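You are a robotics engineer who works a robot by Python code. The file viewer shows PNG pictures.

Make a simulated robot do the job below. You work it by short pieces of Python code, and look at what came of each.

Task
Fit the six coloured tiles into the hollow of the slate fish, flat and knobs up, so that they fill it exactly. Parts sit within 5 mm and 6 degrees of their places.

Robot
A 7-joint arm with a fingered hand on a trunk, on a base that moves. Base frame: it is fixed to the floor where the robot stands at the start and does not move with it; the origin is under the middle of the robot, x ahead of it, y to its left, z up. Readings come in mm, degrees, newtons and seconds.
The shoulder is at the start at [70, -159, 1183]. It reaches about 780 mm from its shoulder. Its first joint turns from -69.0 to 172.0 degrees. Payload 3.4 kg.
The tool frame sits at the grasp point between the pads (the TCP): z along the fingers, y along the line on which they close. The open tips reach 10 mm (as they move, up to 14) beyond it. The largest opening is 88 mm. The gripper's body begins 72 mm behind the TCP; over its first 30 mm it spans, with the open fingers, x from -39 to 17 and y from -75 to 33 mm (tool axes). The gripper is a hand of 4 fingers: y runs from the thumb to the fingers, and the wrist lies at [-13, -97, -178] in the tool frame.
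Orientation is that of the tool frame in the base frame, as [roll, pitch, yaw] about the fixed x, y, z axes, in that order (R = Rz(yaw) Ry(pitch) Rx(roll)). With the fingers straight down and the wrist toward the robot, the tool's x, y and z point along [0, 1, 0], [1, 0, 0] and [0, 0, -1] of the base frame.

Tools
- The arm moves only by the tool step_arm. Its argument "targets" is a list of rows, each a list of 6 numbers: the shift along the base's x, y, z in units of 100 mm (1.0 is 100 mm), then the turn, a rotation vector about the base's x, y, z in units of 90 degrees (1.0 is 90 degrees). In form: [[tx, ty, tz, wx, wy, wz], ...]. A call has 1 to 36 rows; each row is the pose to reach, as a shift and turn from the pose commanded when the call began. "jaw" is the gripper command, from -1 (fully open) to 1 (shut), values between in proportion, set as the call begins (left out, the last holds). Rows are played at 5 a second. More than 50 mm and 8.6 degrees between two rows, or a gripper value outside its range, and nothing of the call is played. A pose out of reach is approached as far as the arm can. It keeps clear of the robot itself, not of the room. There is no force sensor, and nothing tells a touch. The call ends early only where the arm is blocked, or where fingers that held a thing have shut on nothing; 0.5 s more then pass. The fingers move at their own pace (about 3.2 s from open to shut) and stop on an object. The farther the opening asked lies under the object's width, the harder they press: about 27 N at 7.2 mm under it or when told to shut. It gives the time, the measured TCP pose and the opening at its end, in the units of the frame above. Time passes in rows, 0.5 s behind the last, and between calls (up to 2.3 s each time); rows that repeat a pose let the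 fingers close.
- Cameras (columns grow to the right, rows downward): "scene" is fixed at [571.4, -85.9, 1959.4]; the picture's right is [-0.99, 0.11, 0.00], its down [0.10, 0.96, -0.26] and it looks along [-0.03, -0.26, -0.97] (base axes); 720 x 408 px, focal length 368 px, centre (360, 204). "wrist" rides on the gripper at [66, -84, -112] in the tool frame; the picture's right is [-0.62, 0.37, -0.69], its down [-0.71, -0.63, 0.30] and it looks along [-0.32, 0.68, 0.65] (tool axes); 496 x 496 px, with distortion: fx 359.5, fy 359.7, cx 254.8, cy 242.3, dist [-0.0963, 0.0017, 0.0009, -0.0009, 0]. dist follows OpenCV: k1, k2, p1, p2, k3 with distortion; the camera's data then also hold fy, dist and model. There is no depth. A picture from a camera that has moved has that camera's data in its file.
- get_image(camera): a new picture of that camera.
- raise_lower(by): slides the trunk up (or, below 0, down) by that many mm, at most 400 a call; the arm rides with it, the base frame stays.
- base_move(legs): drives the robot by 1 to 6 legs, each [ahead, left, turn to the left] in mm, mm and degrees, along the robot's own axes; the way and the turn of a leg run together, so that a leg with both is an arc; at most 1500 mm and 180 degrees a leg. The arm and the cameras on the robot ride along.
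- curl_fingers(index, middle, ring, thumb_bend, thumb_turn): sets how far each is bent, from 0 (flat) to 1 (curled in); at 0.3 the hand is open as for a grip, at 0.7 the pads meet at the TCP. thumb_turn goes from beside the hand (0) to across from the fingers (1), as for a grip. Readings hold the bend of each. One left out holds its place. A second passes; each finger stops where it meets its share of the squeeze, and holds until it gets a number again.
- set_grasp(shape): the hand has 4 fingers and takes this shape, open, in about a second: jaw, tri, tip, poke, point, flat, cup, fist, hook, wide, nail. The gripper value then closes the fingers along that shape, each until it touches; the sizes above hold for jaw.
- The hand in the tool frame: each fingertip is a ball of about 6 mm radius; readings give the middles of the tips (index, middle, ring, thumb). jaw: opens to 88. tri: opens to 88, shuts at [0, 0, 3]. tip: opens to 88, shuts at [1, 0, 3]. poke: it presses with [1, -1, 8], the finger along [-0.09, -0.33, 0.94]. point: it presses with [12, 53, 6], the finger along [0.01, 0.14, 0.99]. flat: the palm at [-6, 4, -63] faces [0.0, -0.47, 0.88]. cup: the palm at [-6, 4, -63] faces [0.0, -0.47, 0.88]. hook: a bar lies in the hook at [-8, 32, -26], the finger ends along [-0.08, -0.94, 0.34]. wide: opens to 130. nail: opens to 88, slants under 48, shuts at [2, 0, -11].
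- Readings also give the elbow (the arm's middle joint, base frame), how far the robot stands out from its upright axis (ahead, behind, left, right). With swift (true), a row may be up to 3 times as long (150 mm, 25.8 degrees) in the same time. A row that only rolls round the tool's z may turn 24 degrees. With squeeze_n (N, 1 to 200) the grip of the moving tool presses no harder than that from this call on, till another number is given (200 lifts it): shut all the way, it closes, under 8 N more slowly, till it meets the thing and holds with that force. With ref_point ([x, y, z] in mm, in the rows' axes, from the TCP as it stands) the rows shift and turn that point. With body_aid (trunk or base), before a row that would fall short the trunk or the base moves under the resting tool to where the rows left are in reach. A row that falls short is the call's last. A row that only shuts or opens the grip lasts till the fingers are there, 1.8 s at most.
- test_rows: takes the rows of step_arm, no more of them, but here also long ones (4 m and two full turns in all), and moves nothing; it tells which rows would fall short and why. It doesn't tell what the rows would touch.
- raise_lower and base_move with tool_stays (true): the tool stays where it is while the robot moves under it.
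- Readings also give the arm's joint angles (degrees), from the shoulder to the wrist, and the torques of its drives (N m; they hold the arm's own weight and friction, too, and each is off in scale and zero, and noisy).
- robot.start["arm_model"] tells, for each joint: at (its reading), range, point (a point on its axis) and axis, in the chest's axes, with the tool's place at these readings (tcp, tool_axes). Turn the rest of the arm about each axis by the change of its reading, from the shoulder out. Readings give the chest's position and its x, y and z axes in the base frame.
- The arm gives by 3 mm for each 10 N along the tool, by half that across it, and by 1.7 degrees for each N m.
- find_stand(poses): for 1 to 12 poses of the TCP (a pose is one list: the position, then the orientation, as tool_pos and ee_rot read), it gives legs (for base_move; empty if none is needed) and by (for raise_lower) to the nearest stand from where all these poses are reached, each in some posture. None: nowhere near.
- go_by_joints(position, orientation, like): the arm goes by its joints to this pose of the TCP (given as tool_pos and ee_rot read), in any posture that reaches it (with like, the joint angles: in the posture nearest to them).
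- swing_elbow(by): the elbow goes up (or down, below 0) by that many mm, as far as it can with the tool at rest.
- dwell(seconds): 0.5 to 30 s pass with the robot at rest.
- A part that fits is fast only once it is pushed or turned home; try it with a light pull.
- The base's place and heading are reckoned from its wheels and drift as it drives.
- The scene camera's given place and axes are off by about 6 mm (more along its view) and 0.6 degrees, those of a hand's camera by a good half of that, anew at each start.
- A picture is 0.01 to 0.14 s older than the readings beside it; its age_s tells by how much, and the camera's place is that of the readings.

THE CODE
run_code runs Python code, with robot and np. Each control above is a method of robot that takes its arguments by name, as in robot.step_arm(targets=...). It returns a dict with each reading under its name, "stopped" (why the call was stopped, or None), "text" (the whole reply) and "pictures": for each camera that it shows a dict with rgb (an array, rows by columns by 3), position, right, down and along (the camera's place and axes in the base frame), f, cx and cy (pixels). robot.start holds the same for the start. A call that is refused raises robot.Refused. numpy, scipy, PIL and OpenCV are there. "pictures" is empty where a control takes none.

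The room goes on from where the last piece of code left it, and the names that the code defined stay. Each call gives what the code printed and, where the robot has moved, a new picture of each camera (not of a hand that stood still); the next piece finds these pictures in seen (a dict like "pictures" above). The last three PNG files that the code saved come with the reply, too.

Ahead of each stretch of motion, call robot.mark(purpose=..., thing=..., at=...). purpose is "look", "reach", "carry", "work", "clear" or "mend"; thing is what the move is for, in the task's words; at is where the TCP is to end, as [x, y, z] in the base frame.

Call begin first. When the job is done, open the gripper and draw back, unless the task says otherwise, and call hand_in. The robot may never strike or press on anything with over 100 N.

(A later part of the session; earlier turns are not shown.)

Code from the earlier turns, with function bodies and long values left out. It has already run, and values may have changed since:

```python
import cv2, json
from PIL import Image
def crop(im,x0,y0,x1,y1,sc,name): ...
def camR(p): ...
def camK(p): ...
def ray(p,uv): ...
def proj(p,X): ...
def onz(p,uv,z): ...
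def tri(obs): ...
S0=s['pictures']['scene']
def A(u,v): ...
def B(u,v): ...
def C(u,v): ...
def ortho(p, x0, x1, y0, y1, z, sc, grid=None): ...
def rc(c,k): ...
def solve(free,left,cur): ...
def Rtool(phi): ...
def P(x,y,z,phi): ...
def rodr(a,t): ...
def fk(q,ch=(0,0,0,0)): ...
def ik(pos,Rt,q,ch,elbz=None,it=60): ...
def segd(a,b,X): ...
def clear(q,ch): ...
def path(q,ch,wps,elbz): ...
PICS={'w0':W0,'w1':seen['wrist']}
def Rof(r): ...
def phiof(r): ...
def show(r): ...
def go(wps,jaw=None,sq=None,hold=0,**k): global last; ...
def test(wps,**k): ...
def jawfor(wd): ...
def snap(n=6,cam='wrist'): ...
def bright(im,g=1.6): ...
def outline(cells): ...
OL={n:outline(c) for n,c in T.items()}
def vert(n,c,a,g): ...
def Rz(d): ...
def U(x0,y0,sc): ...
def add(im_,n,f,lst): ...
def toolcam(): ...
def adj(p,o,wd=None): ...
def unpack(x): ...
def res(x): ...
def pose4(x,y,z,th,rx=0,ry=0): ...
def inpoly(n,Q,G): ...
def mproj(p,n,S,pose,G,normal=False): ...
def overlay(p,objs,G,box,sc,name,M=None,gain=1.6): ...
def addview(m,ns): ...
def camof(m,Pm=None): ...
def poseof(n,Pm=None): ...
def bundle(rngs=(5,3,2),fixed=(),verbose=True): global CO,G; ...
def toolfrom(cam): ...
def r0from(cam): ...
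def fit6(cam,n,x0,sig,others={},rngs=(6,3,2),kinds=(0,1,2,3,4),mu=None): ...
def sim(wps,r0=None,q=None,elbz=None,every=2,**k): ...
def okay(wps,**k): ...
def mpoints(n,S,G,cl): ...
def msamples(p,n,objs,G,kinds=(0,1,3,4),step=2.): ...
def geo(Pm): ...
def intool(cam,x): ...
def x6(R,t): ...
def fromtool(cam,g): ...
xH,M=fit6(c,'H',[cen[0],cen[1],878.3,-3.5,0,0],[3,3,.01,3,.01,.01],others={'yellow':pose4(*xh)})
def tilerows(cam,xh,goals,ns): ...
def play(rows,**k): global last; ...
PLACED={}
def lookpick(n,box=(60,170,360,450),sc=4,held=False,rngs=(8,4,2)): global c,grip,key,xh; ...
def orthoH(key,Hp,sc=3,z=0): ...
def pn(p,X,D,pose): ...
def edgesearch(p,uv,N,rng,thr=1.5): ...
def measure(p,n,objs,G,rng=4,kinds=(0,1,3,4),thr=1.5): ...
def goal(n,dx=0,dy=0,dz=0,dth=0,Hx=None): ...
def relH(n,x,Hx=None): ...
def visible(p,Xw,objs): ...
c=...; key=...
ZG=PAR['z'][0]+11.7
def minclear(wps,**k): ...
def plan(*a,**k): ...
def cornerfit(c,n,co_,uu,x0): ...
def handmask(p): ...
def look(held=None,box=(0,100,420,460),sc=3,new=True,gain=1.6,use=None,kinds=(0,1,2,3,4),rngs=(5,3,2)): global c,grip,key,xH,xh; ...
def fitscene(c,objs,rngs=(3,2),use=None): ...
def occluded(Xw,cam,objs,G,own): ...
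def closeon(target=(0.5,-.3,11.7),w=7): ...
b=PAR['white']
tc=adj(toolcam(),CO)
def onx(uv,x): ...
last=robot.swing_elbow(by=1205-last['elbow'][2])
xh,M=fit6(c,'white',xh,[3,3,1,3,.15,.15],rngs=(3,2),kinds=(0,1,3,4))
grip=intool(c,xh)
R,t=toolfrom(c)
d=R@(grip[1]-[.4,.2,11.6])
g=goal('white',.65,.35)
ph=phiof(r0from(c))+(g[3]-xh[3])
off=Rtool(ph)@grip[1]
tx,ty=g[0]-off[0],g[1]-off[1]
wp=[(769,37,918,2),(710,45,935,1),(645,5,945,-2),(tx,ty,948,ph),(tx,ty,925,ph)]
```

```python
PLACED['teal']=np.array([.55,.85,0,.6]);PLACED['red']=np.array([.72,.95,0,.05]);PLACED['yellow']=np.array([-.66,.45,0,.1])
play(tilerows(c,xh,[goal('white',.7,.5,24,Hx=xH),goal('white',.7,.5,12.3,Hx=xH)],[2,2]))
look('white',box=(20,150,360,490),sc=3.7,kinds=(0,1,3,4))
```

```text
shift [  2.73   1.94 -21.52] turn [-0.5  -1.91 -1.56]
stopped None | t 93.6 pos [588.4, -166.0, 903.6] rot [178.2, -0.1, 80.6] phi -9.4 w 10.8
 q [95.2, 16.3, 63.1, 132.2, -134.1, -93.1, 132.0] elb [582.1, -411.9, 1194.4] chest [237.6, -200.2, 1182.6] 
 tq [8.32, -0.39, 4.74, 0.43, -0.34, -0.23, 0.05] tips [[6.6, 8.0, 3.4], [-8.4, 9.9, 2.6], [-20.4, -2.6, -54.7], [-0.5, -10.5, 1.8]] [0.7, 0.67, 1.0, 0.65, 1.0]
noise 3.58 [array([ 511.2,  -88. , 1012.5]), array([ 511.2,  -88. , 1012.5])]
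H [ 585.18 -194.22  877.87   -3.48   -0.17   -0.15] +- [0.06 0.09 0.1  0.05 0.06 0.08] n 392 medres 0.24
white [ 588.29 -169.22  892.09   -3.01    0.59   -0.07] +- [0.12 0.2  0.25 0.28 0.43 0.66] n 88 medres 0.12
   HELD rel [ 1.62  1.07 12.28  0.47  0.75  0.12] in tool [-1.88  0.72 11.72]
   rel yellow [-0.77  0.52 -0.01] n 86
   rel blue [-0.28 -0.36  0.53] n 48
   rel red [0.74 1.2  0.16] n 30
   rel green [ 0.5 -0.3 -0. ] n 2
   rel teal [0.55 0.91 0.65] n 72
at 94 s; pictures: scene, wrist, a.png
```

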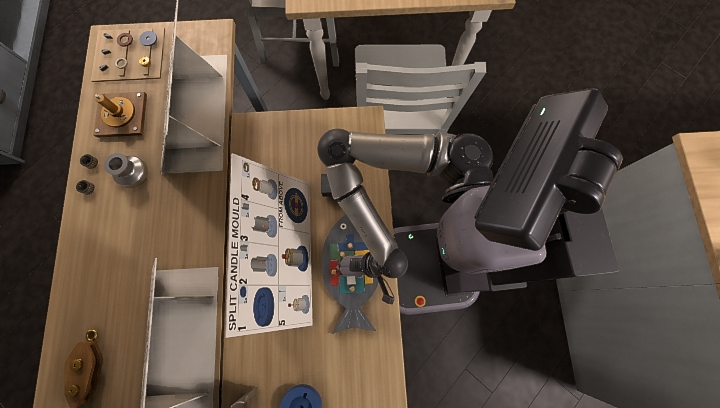

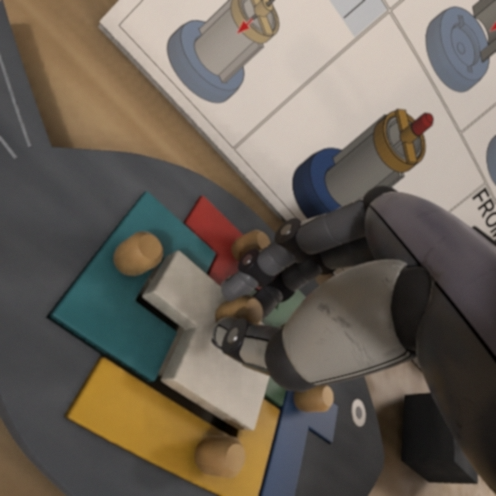

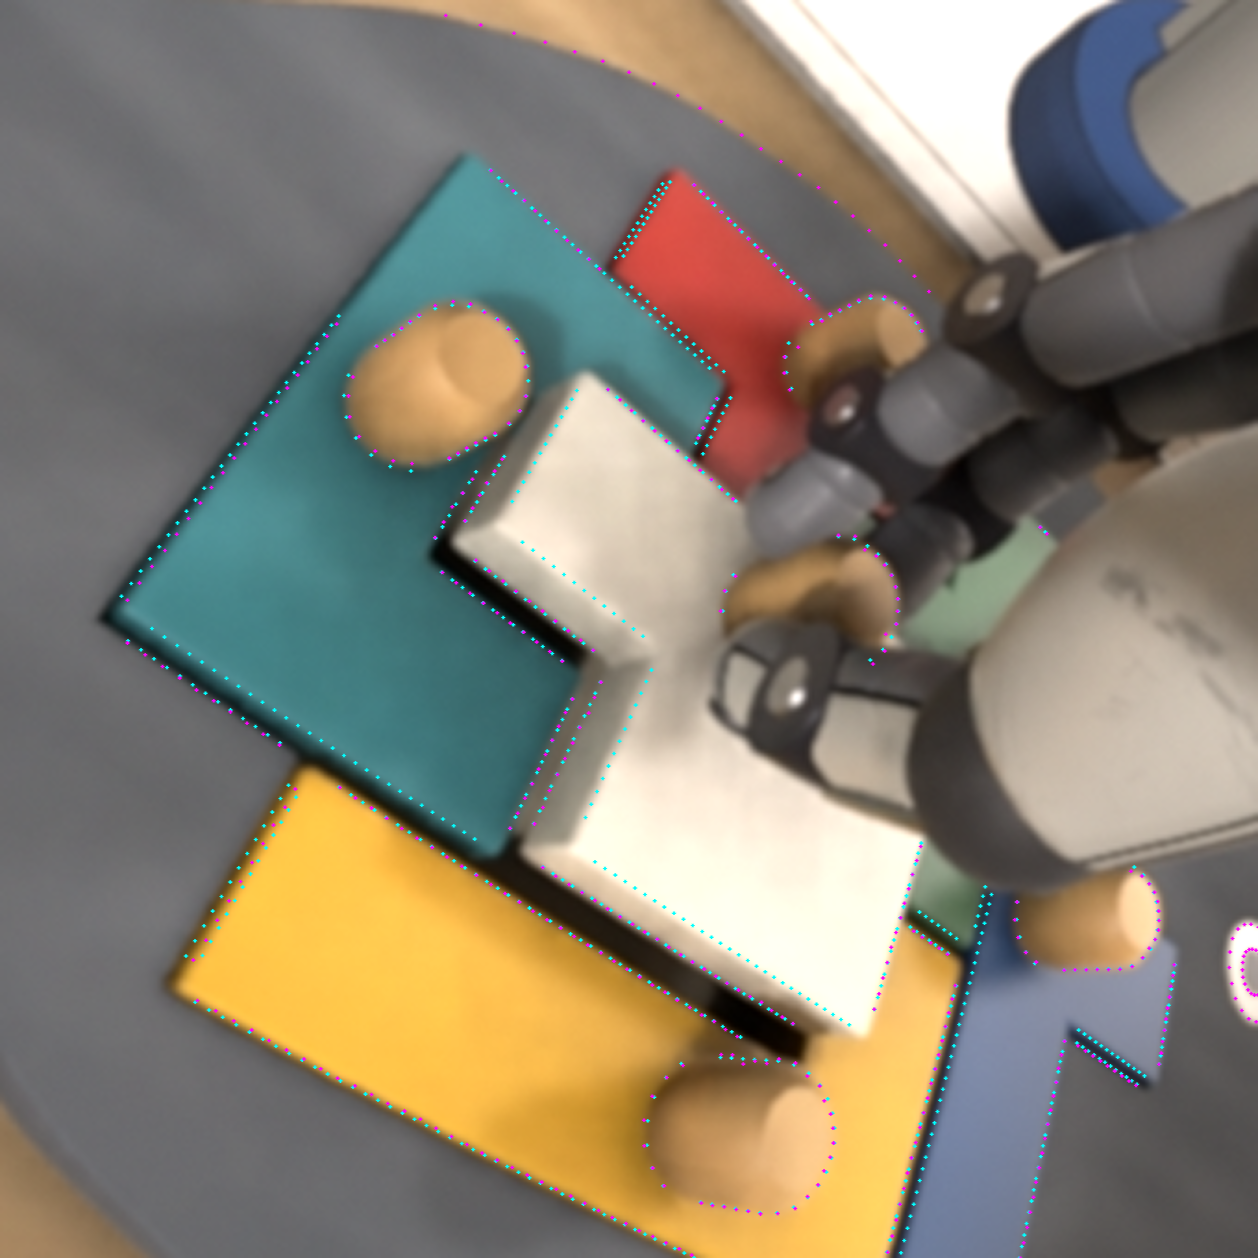

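```python
play(tilerows(c,xh,[goal('white',.75,.55,11.3,Hx=xH),goal('white',.75,.55,5.5,Hx=xH)],[1,3]))
look('white',box=(20,150,360,490),sc=3.7,kinds=(0,1,3,4))
```

```text
shift [-0.88 -0.33 -6.81] turn [-0.76 -0.07 -0.47]
stopped None | t 94.9 pos [586.5, -167.7, 897.6] rot [177.8, 0.8, 80.0] phi -10.0 w 10.8
 q [94.5, 14.8, 62.1, 131.1, -134.5, -94.0, 132.9] elb [582.1, -404.2, 1192.2] chest [237.6, -200.2, 1182.6] 
 tq [8.06, 0.39, 4.39, 0.73, -0.28, -0.42, 0.08] tips [[6.6, 8.0, 3.4], [-8.4, 9.9, 2.6], [-20.4, -2.6, -54.7], [-0.5, -11.1, 2.4]] [0.7, 0.67, 1.0, 0.65, 1.0]
noise 2.72 [array([ 511.1,  -85.5, 1004.3]), array([ 511.1,  -85.5, 1004.3])]
H [ 585.55 -194.14  878.43   -3.59   -0.1    -0.16] +- [0.06 0.09 0.09 0.05 0.05 0.08] n 385 medres 0.26
white [ 588.32 -169.61  885.72   -3.61   -0.58   -0.73] +- [0.15 0.31 0.29 0.38 0.55 0.73] n 60 medres 0.07
   HELD rel [ 1.25  0.62  5.32 -0.02 -0.44 -0.6 ] in tool [-1.95  0.81 11.86]
   rel yellow [-0.75  0.5   0.01] n 89
   rel blue [-0.26 -0.38  0.43] n 46
   rel red [0.79 1.17 0.28] n 28
   rel green [ 0.65 -0.3   0.05] n 2
   rel teal [0.73 0.87 0.9 ] n 74
at 95 s; pictures: scene, wrist, a.png
```

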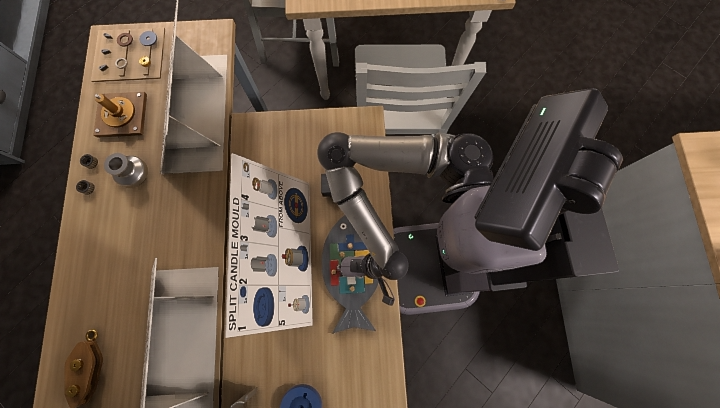

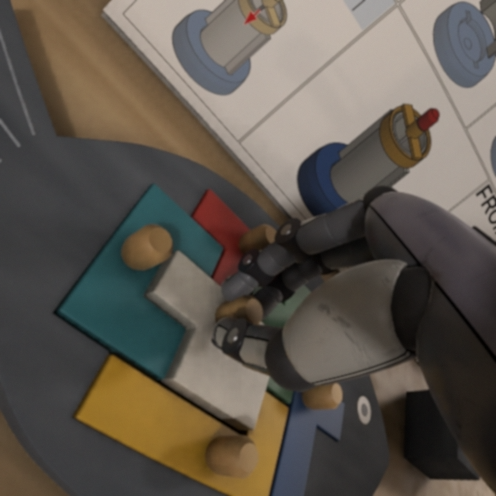

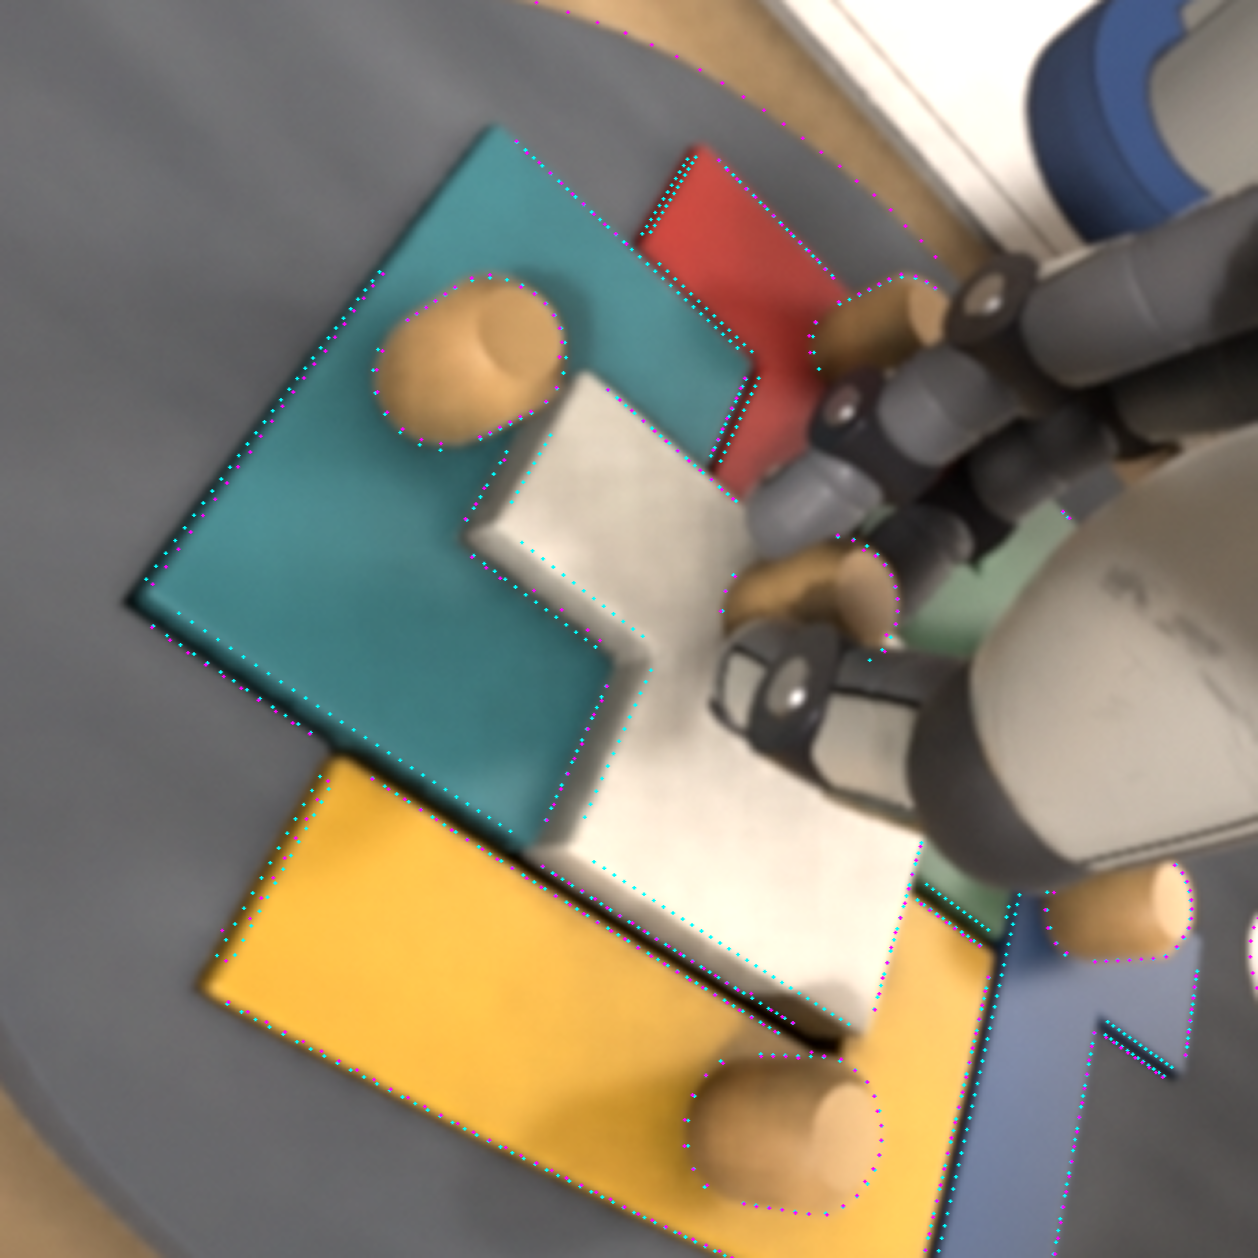

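```python
play(tilerows(c,xh,[goal('white',.6,.45,0,Hx=xH)],[2]))
robot.mark(purpose='clear',thing='white tile',at=last['tool_pos'])
play([[0]*6],jaw=jawfor(26))
PLACED['white']=np.array([.6,.45,0,0]);PLACED['teal']=np.array([.65,.87,0,.75])
look(None,box=(20,150,360,490),sc=3.7,use=['yellow','blue','red','green','teal'])
RH,tH=poseof('H');Vw=np.c_[OL['H'][0]*24,np.full(len(OL['H'][0]),2)]@RH.T+tH
for e in[(540,-170,1010,-30),(545,-150,1000,-40),(560,-190,1030,-15),(520,-130,1010,-45)]:
    print(e,proj(tc,(Vw-e[:3])@Rtool(e[3])).round().astype(int).tolist());minclear([(586,-167,935,-10),e],v=34);okay([(586,-167,935,-10),e],v=34)
```

```text
shift [-0.52 -0.23 -5.3 ] turn [0.48 0.57 0.02]
stopped None | t 95.7 pos [586.0, -167.8, 893.0] rot [178.6, 0.4, 80.0] phi -10.0 w 10.8
 q [94.1, 15.5, 61.6, 131.0, -135.0, -92.7, 132.8] elb [582.8, -409.0, 1188.1] chest [237.6, -200.3, 1182.6] 
 tq [8.46, 0.34, 4.41, 1.04, -0.28, -0.19, 0.03] tips [[6.6, 8.0, 3.4], [-8.4, 9.9, 2.6], [-20.4, -2.6, -54.7], [-0.5, -11.1, 2.4]] [0.7, 0.67, 1.0, 0.65, 1.0]
stopped None | t 97.3 pos [585.8, -168.0, 892.7] rot [178.6, 0.3, 80.0] phi -10.0 w 26.3
 q [94.1, 15.6, 61.6, 131.0, -135.0, -92.7, 132.8] elb [582.8, -409.0, 1188.1] chest [237.6, -200.3, 1182.6] 
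 tq [8.75, -0.02, 4.95, 0.84, -0.23, -0.31, 0.03] tips [[7.3, 19.4, 2.7], [-7.4, 18.7, 2.4], [-21.0, -6.1, -47.1], [0.0, -20.8, 2.6]] [0.59, 0.59, 0.95, 0.59, 1.0]
noise 1.19 [array([ 512. ,  -88. , 1000.6]), array([ 512. ,  -88. , 1000.6])]
H [ 585.77 -194.34  878.11   -3.53   -0.15   -0.05] +- [0.06 0.09 0.1  0.05 0.06 0.07] n 358 medres 0.28
   rel yellow [-0.76  0.31 -0.1 ] n 78
   rel blue [-0.37 -0.28  0.27] n 35
   rel red [0.77 1.25 0.27] n 27
   rel green [ 0.7  -0.3   0.38] n 8
   rel teal [0.56 0.93 0.69] n 73
   rel white [ 0.22 -0.44 -0.28] n 44
(540, -170, 1010, -30) [[204, 382], [211, 322], [232, 328], [234, 302], [214, 295], [219, 246], [95, 189], [86, 216], [52, 203], [16, 304], [56, 315], [45, 353]]
clear [113.71  84.19] [0 0] margin 2.006874767096747
6 every row is in reach
(545, -150, 1000, -40) [[235, 367], [232, 309], [252, 311], [250, 285], [231, 282], [228, 231], [101, 195], [98, 226], [62, 217], [49, 329], [89, 331], [86, 371]]
clear [113.76  84.2 ] [0 0] margin -1.7536995983221573
7 every row is in reach
(560, -190, 1030, -15) [[150, 427], [173, 366], [196, 378], [205, 351], [184, 339], [202, 291], [88, 211], [72, 235], [43, 215], [-22, 300], [14, 320], [-9, 355]]
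clear [114.51  84.78] [0 0] margin 1.7211070435325837
6 every row is in reach
(520, -130, 1010, -45) [[240, 325], [234, 273], [252, 275], [249, 251], [231, 249], [225, 203], [108, 174], [108, 202], [75, 195], [74, 296], [109, 296], [110, 331]]
clear [114.62  85.13] [0 0] margin -6.613756597852898
7 every row is in reach
at 97 s; pictures: scene, wrist, a.png
```

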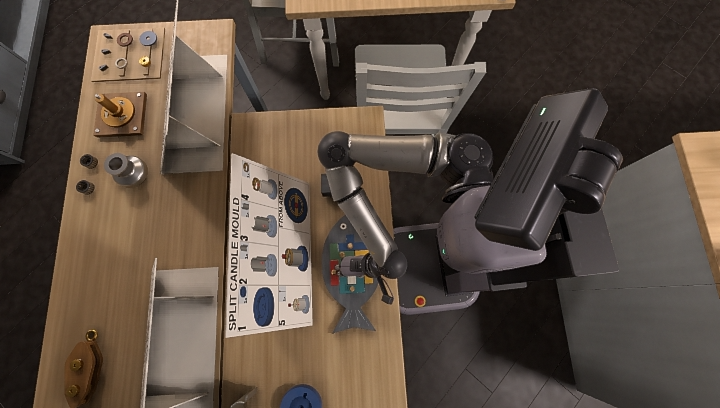

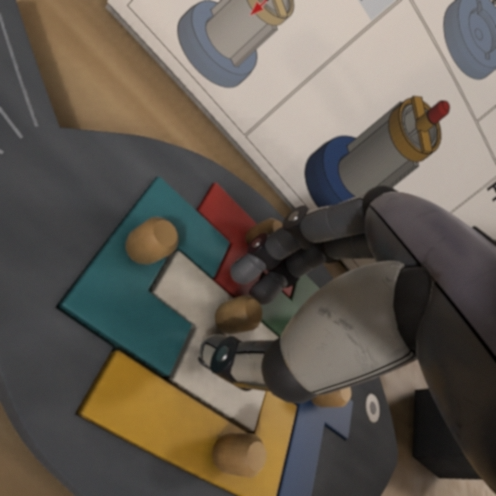

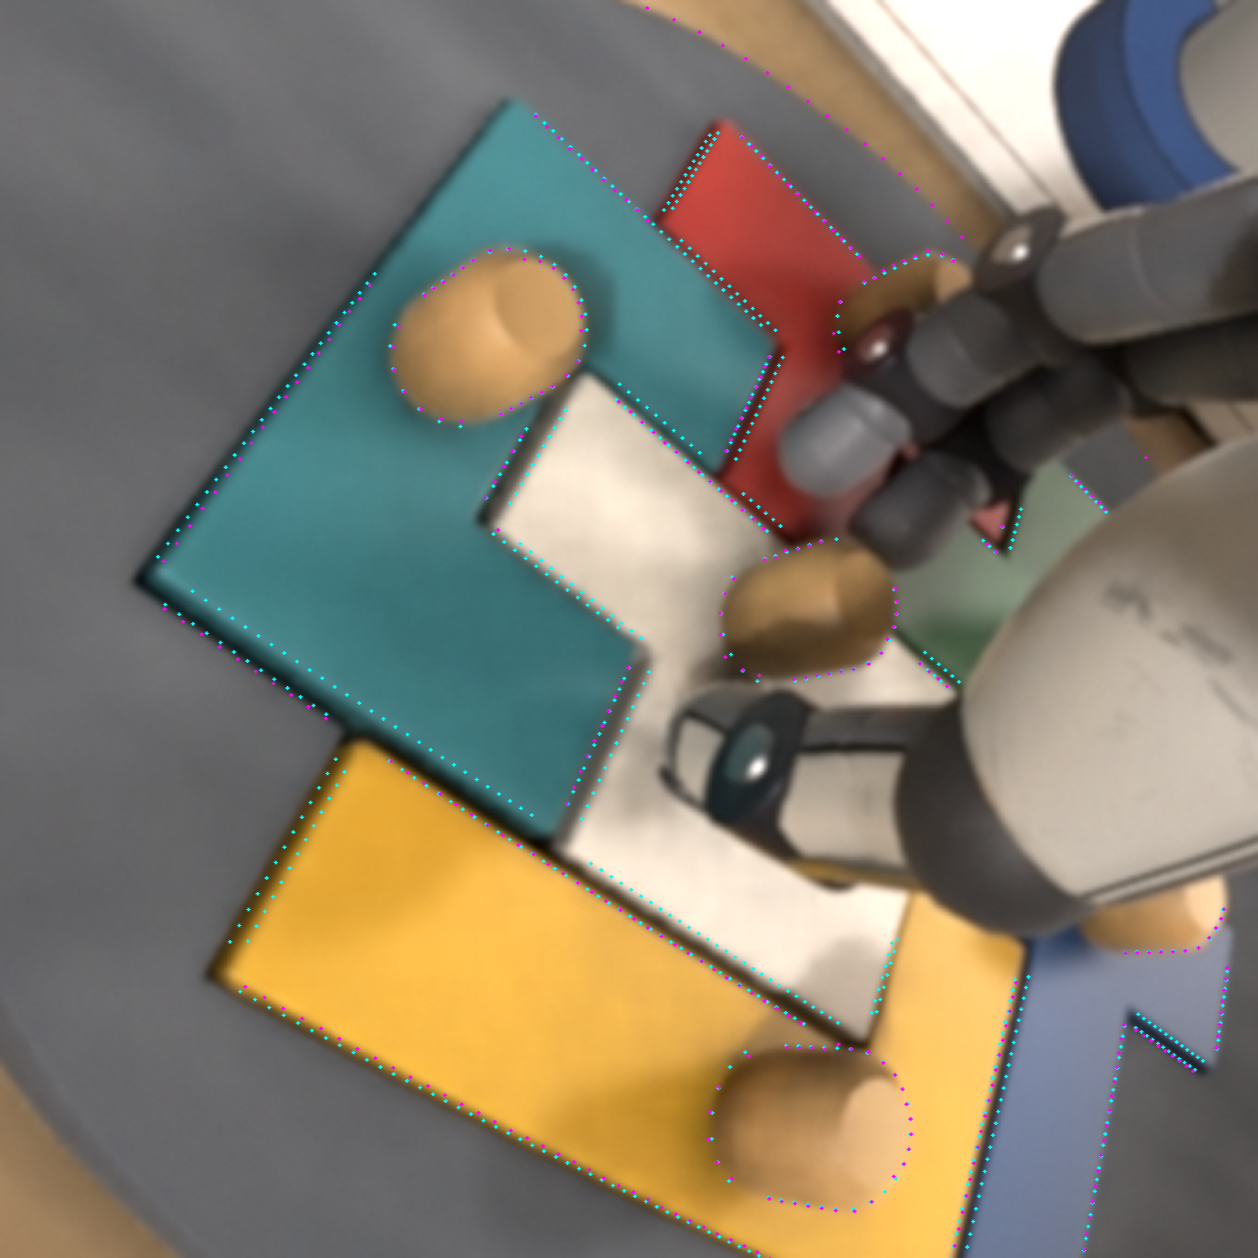

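```python
robot.mark(purpose='clear',thing='white tile',at=[543,-158,1015])
play([[0,0,.1,0,0,0],[0,0,.32,0,0,0]])
go([(543,-158,1015,-29)],v=22,jaw=-1)
PLACED['white']=np.array([.25,-.3,0,-.2])
look(None,box=(0,160,280,420),sc=4.5)
objs=PICS[key]['objs']
for n in PLACED:
    x,M=fit6(c,n,x6(*objs[n]),[2,2,2,3,2,2],others=objs,rngs=(3,2),kinds=(0,1,3,4));print('   free fit',n,relH(n,x,xH))
Image.fromarray(orthoH(key,objs['H'],4,2)).save('b.png')
S1=robot.get_image(camera='scene')['pictures']['scene']['rgb']
Image.fromarray(cv2.resize(np.hstack([S0['rgb'][95:408,205:420],S1[95:408,205:420]]),None,fx=3.2,fy=3.2,interpolation=cv2.INTER_CUBIC)).save('c.png')
```

```text
stopped None | t 98.2 pos [586.8, -169.0, 922.5] rot [178.6, 0.3, 80.0] phi -10.0 w 25.9
 q [97.0, 17.5, 66.0, 133.5, -130.4, -94.4, 130.6] elb [579.6, -418.7, 1203.5] chest [237.2, -200.1, 1183.4] 
 tq [9.39, 0.71, 5.26, 0.59, -0.11, -0.34, 0.01] tips [[7.3, 19.4, 2.7], [-7.4, 18.7, 2.4], [-21.0, -6.1, -47.1], [0.0, -20.8, 2.6]] [0.59, 0.59, 0.95, 0.59, 1.0]
stopped None | t 100.0 pos [541.4, -155.8, 1014.2] rot [179.8, 0.0, 61.1] phi -28.9 w 80.1
 q [117.2, 7.4, 77.3, 133.5, -93.7, -98.2, 151.4] elb [557.8, -365.4, 1308.0] chest [237.0, -199.9, 1183.2] 
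 tq [8.05, 1.36, 4.77, -1.37, -0.03, -0.3, 0.05] tips [[6.9, 48.8, 1.6], [-7.0, 50.3, 3.6], [-21.0, -6.1, -47.1], [0.5, -50.1, 1.4]] [0.31, 0.3, 0.95, 0.35, 0.97]
noise 1.97 [array([ 499.7,  -58.3, 1126.3]), array([ 499.7,  -58.2, 1126.3])]
H [ 586.19 -194.26  877.52   -3.47   -0.07   -0.11] +- [0.1  0.15 0.27 0.07 0.1  0.13] n 469 medres 0.22
   rel yellow [-0.74  0.32 -0.18] n 43
   rel blue [-0.27 -0.39  0.26] n 53
   rel red [ 0.71  0.87 -0.16] n 59
   rel green [ 0.64  0.06 -0.46] n 61
   rel teal [0.53 0.73 0.88] n 47
   rel white [ 0.46 -0.7  -0.2 ] n 30
yellow [ 537.37 -191.01  879.35  -93.82   -0.81   -0.22] +- [0.31 0.89 1.53 0.55 1.7  0.89] n 61 medres 0.09
   free fit yellow [-0.85  0.3  -0.08 -0.35 -0.74 -0.16]
blue [ 582.8  -242.8   879.2   175.87   -0.43    0.93] +- [0.52 1.13 1.4  0.61 0.61 0.82] n 58 medres 0.13
   free fit blue [-0.44 -0.59 -0.38 -0.66 -0.42  1.02]
red [ 636.74 -172.69  878.96  176.32   -0.14   -0.1 ] +- [0.89 0.82 1.52 1.03 1.56 0.8 ] n 59 medres 0.06
   free fit red [ 1.09  0.56 -0.63 -0.21 -0.07  0.01]
green [ 609.4  -219.79  879.39   -3.84   -0.52   -0.06] +- [0.74 1.06 1.43 0.59 0.61 0.69] n 61 medres 0.07
   free fit green [ 0.68 -0.05 -0.21 -0.37 -0.46  0.02]
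teal [ 591.49 -122.29  878.42   -0.     -1.62    0.48] +- [0.52 0.49 1.18 0.86 1.33 0.74] n 51 medres 0.32
   free fit teal [ 0.94  0.06 -1.03  3.47 -1.59  0.49]
white [ 588.14 -170.93  879.66   -3.67    0.     -0.85] +- [0.62 0.78 1.62 3.   1.7  1.7 ] n 29 medres 0.15
   free fit white [ 0.54 -0.63  0.17 -0.2   0.12 -0.73]
at 102 s; pictures: scene, wrist, a.png, b.png, c.png
```

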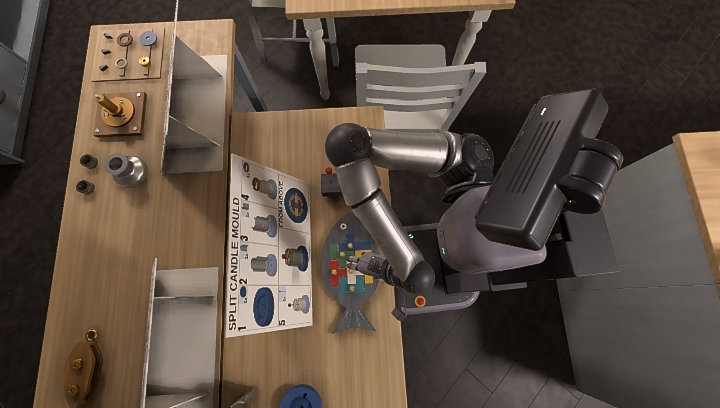

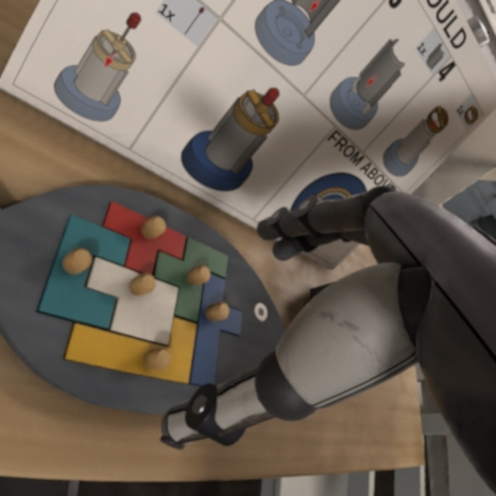

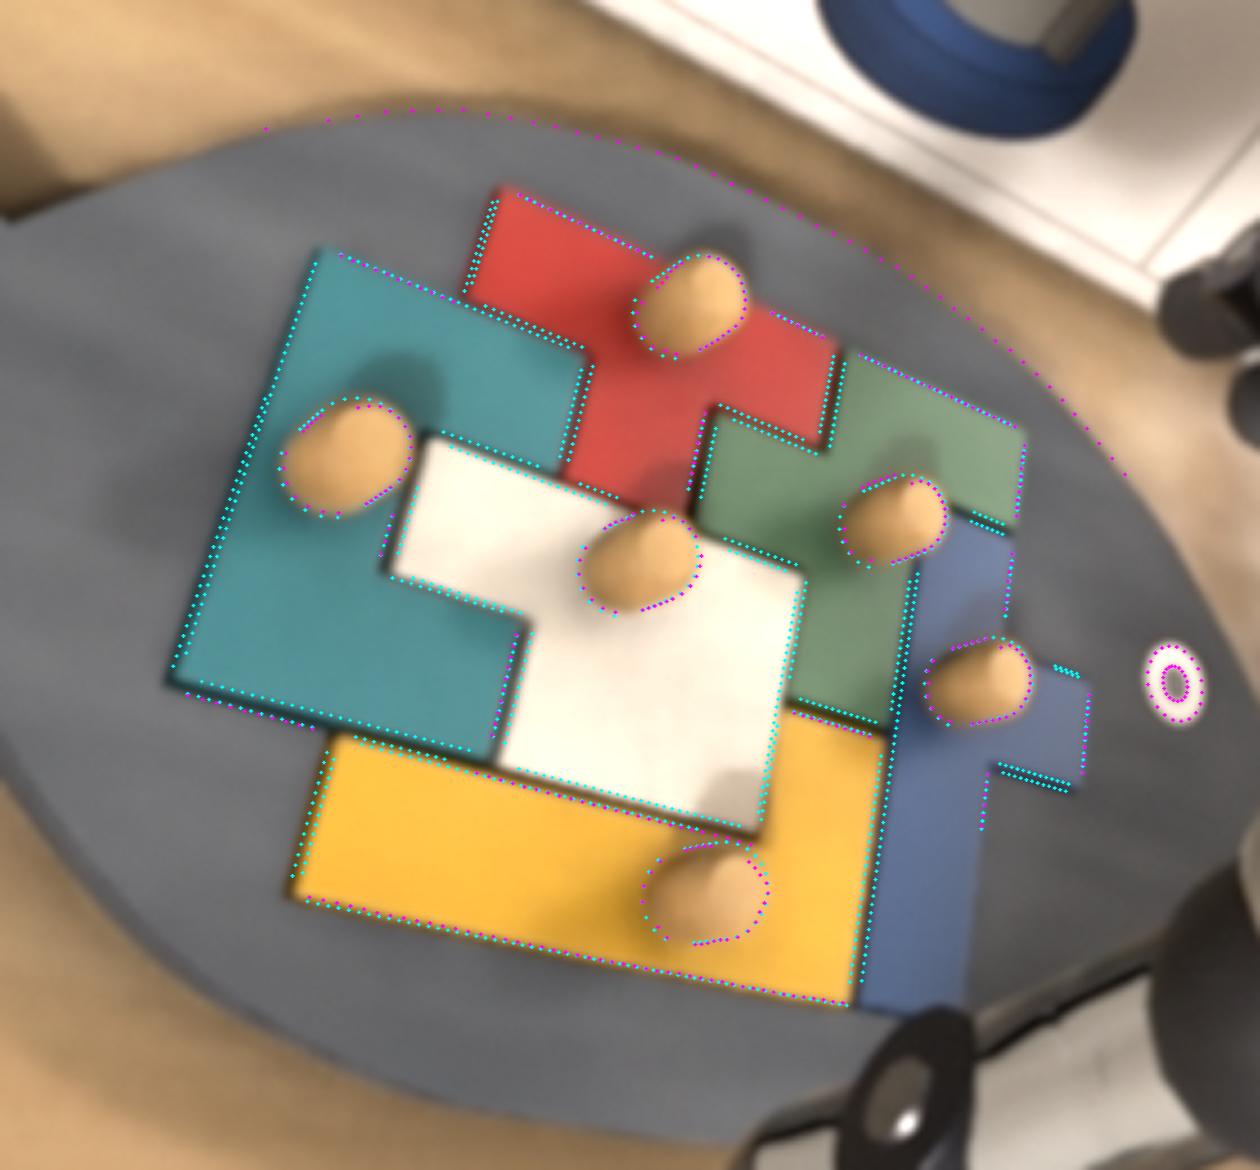

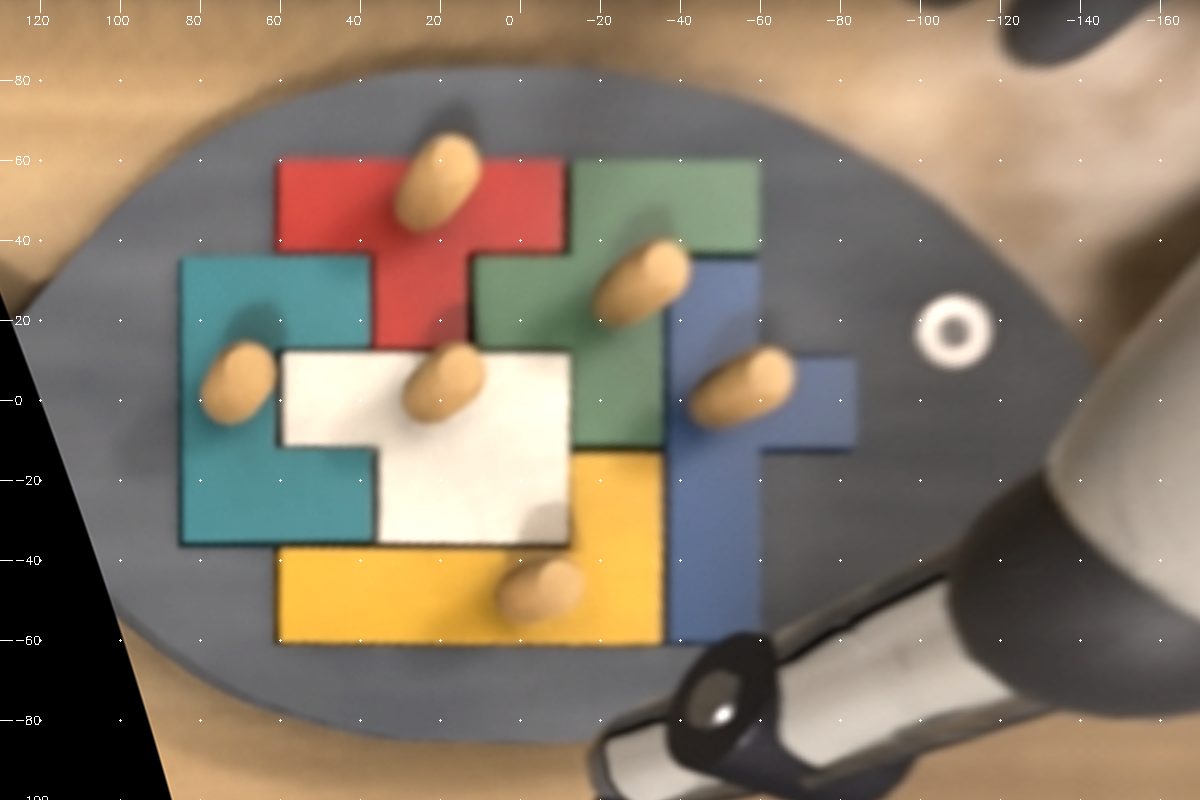

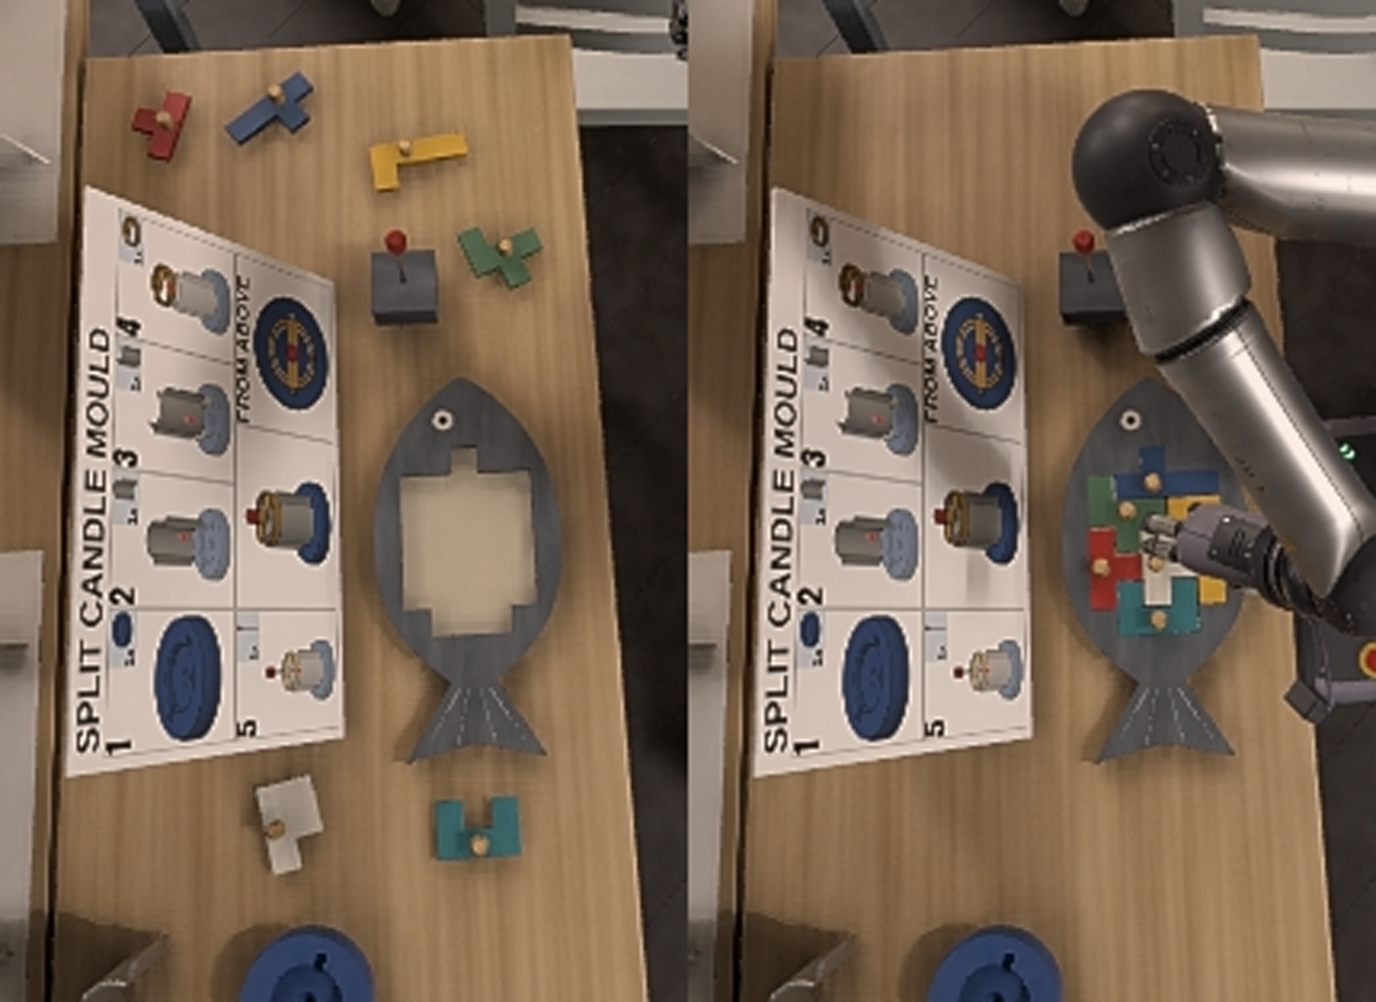

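Request:
hand_in()

```text
Handed in.
```

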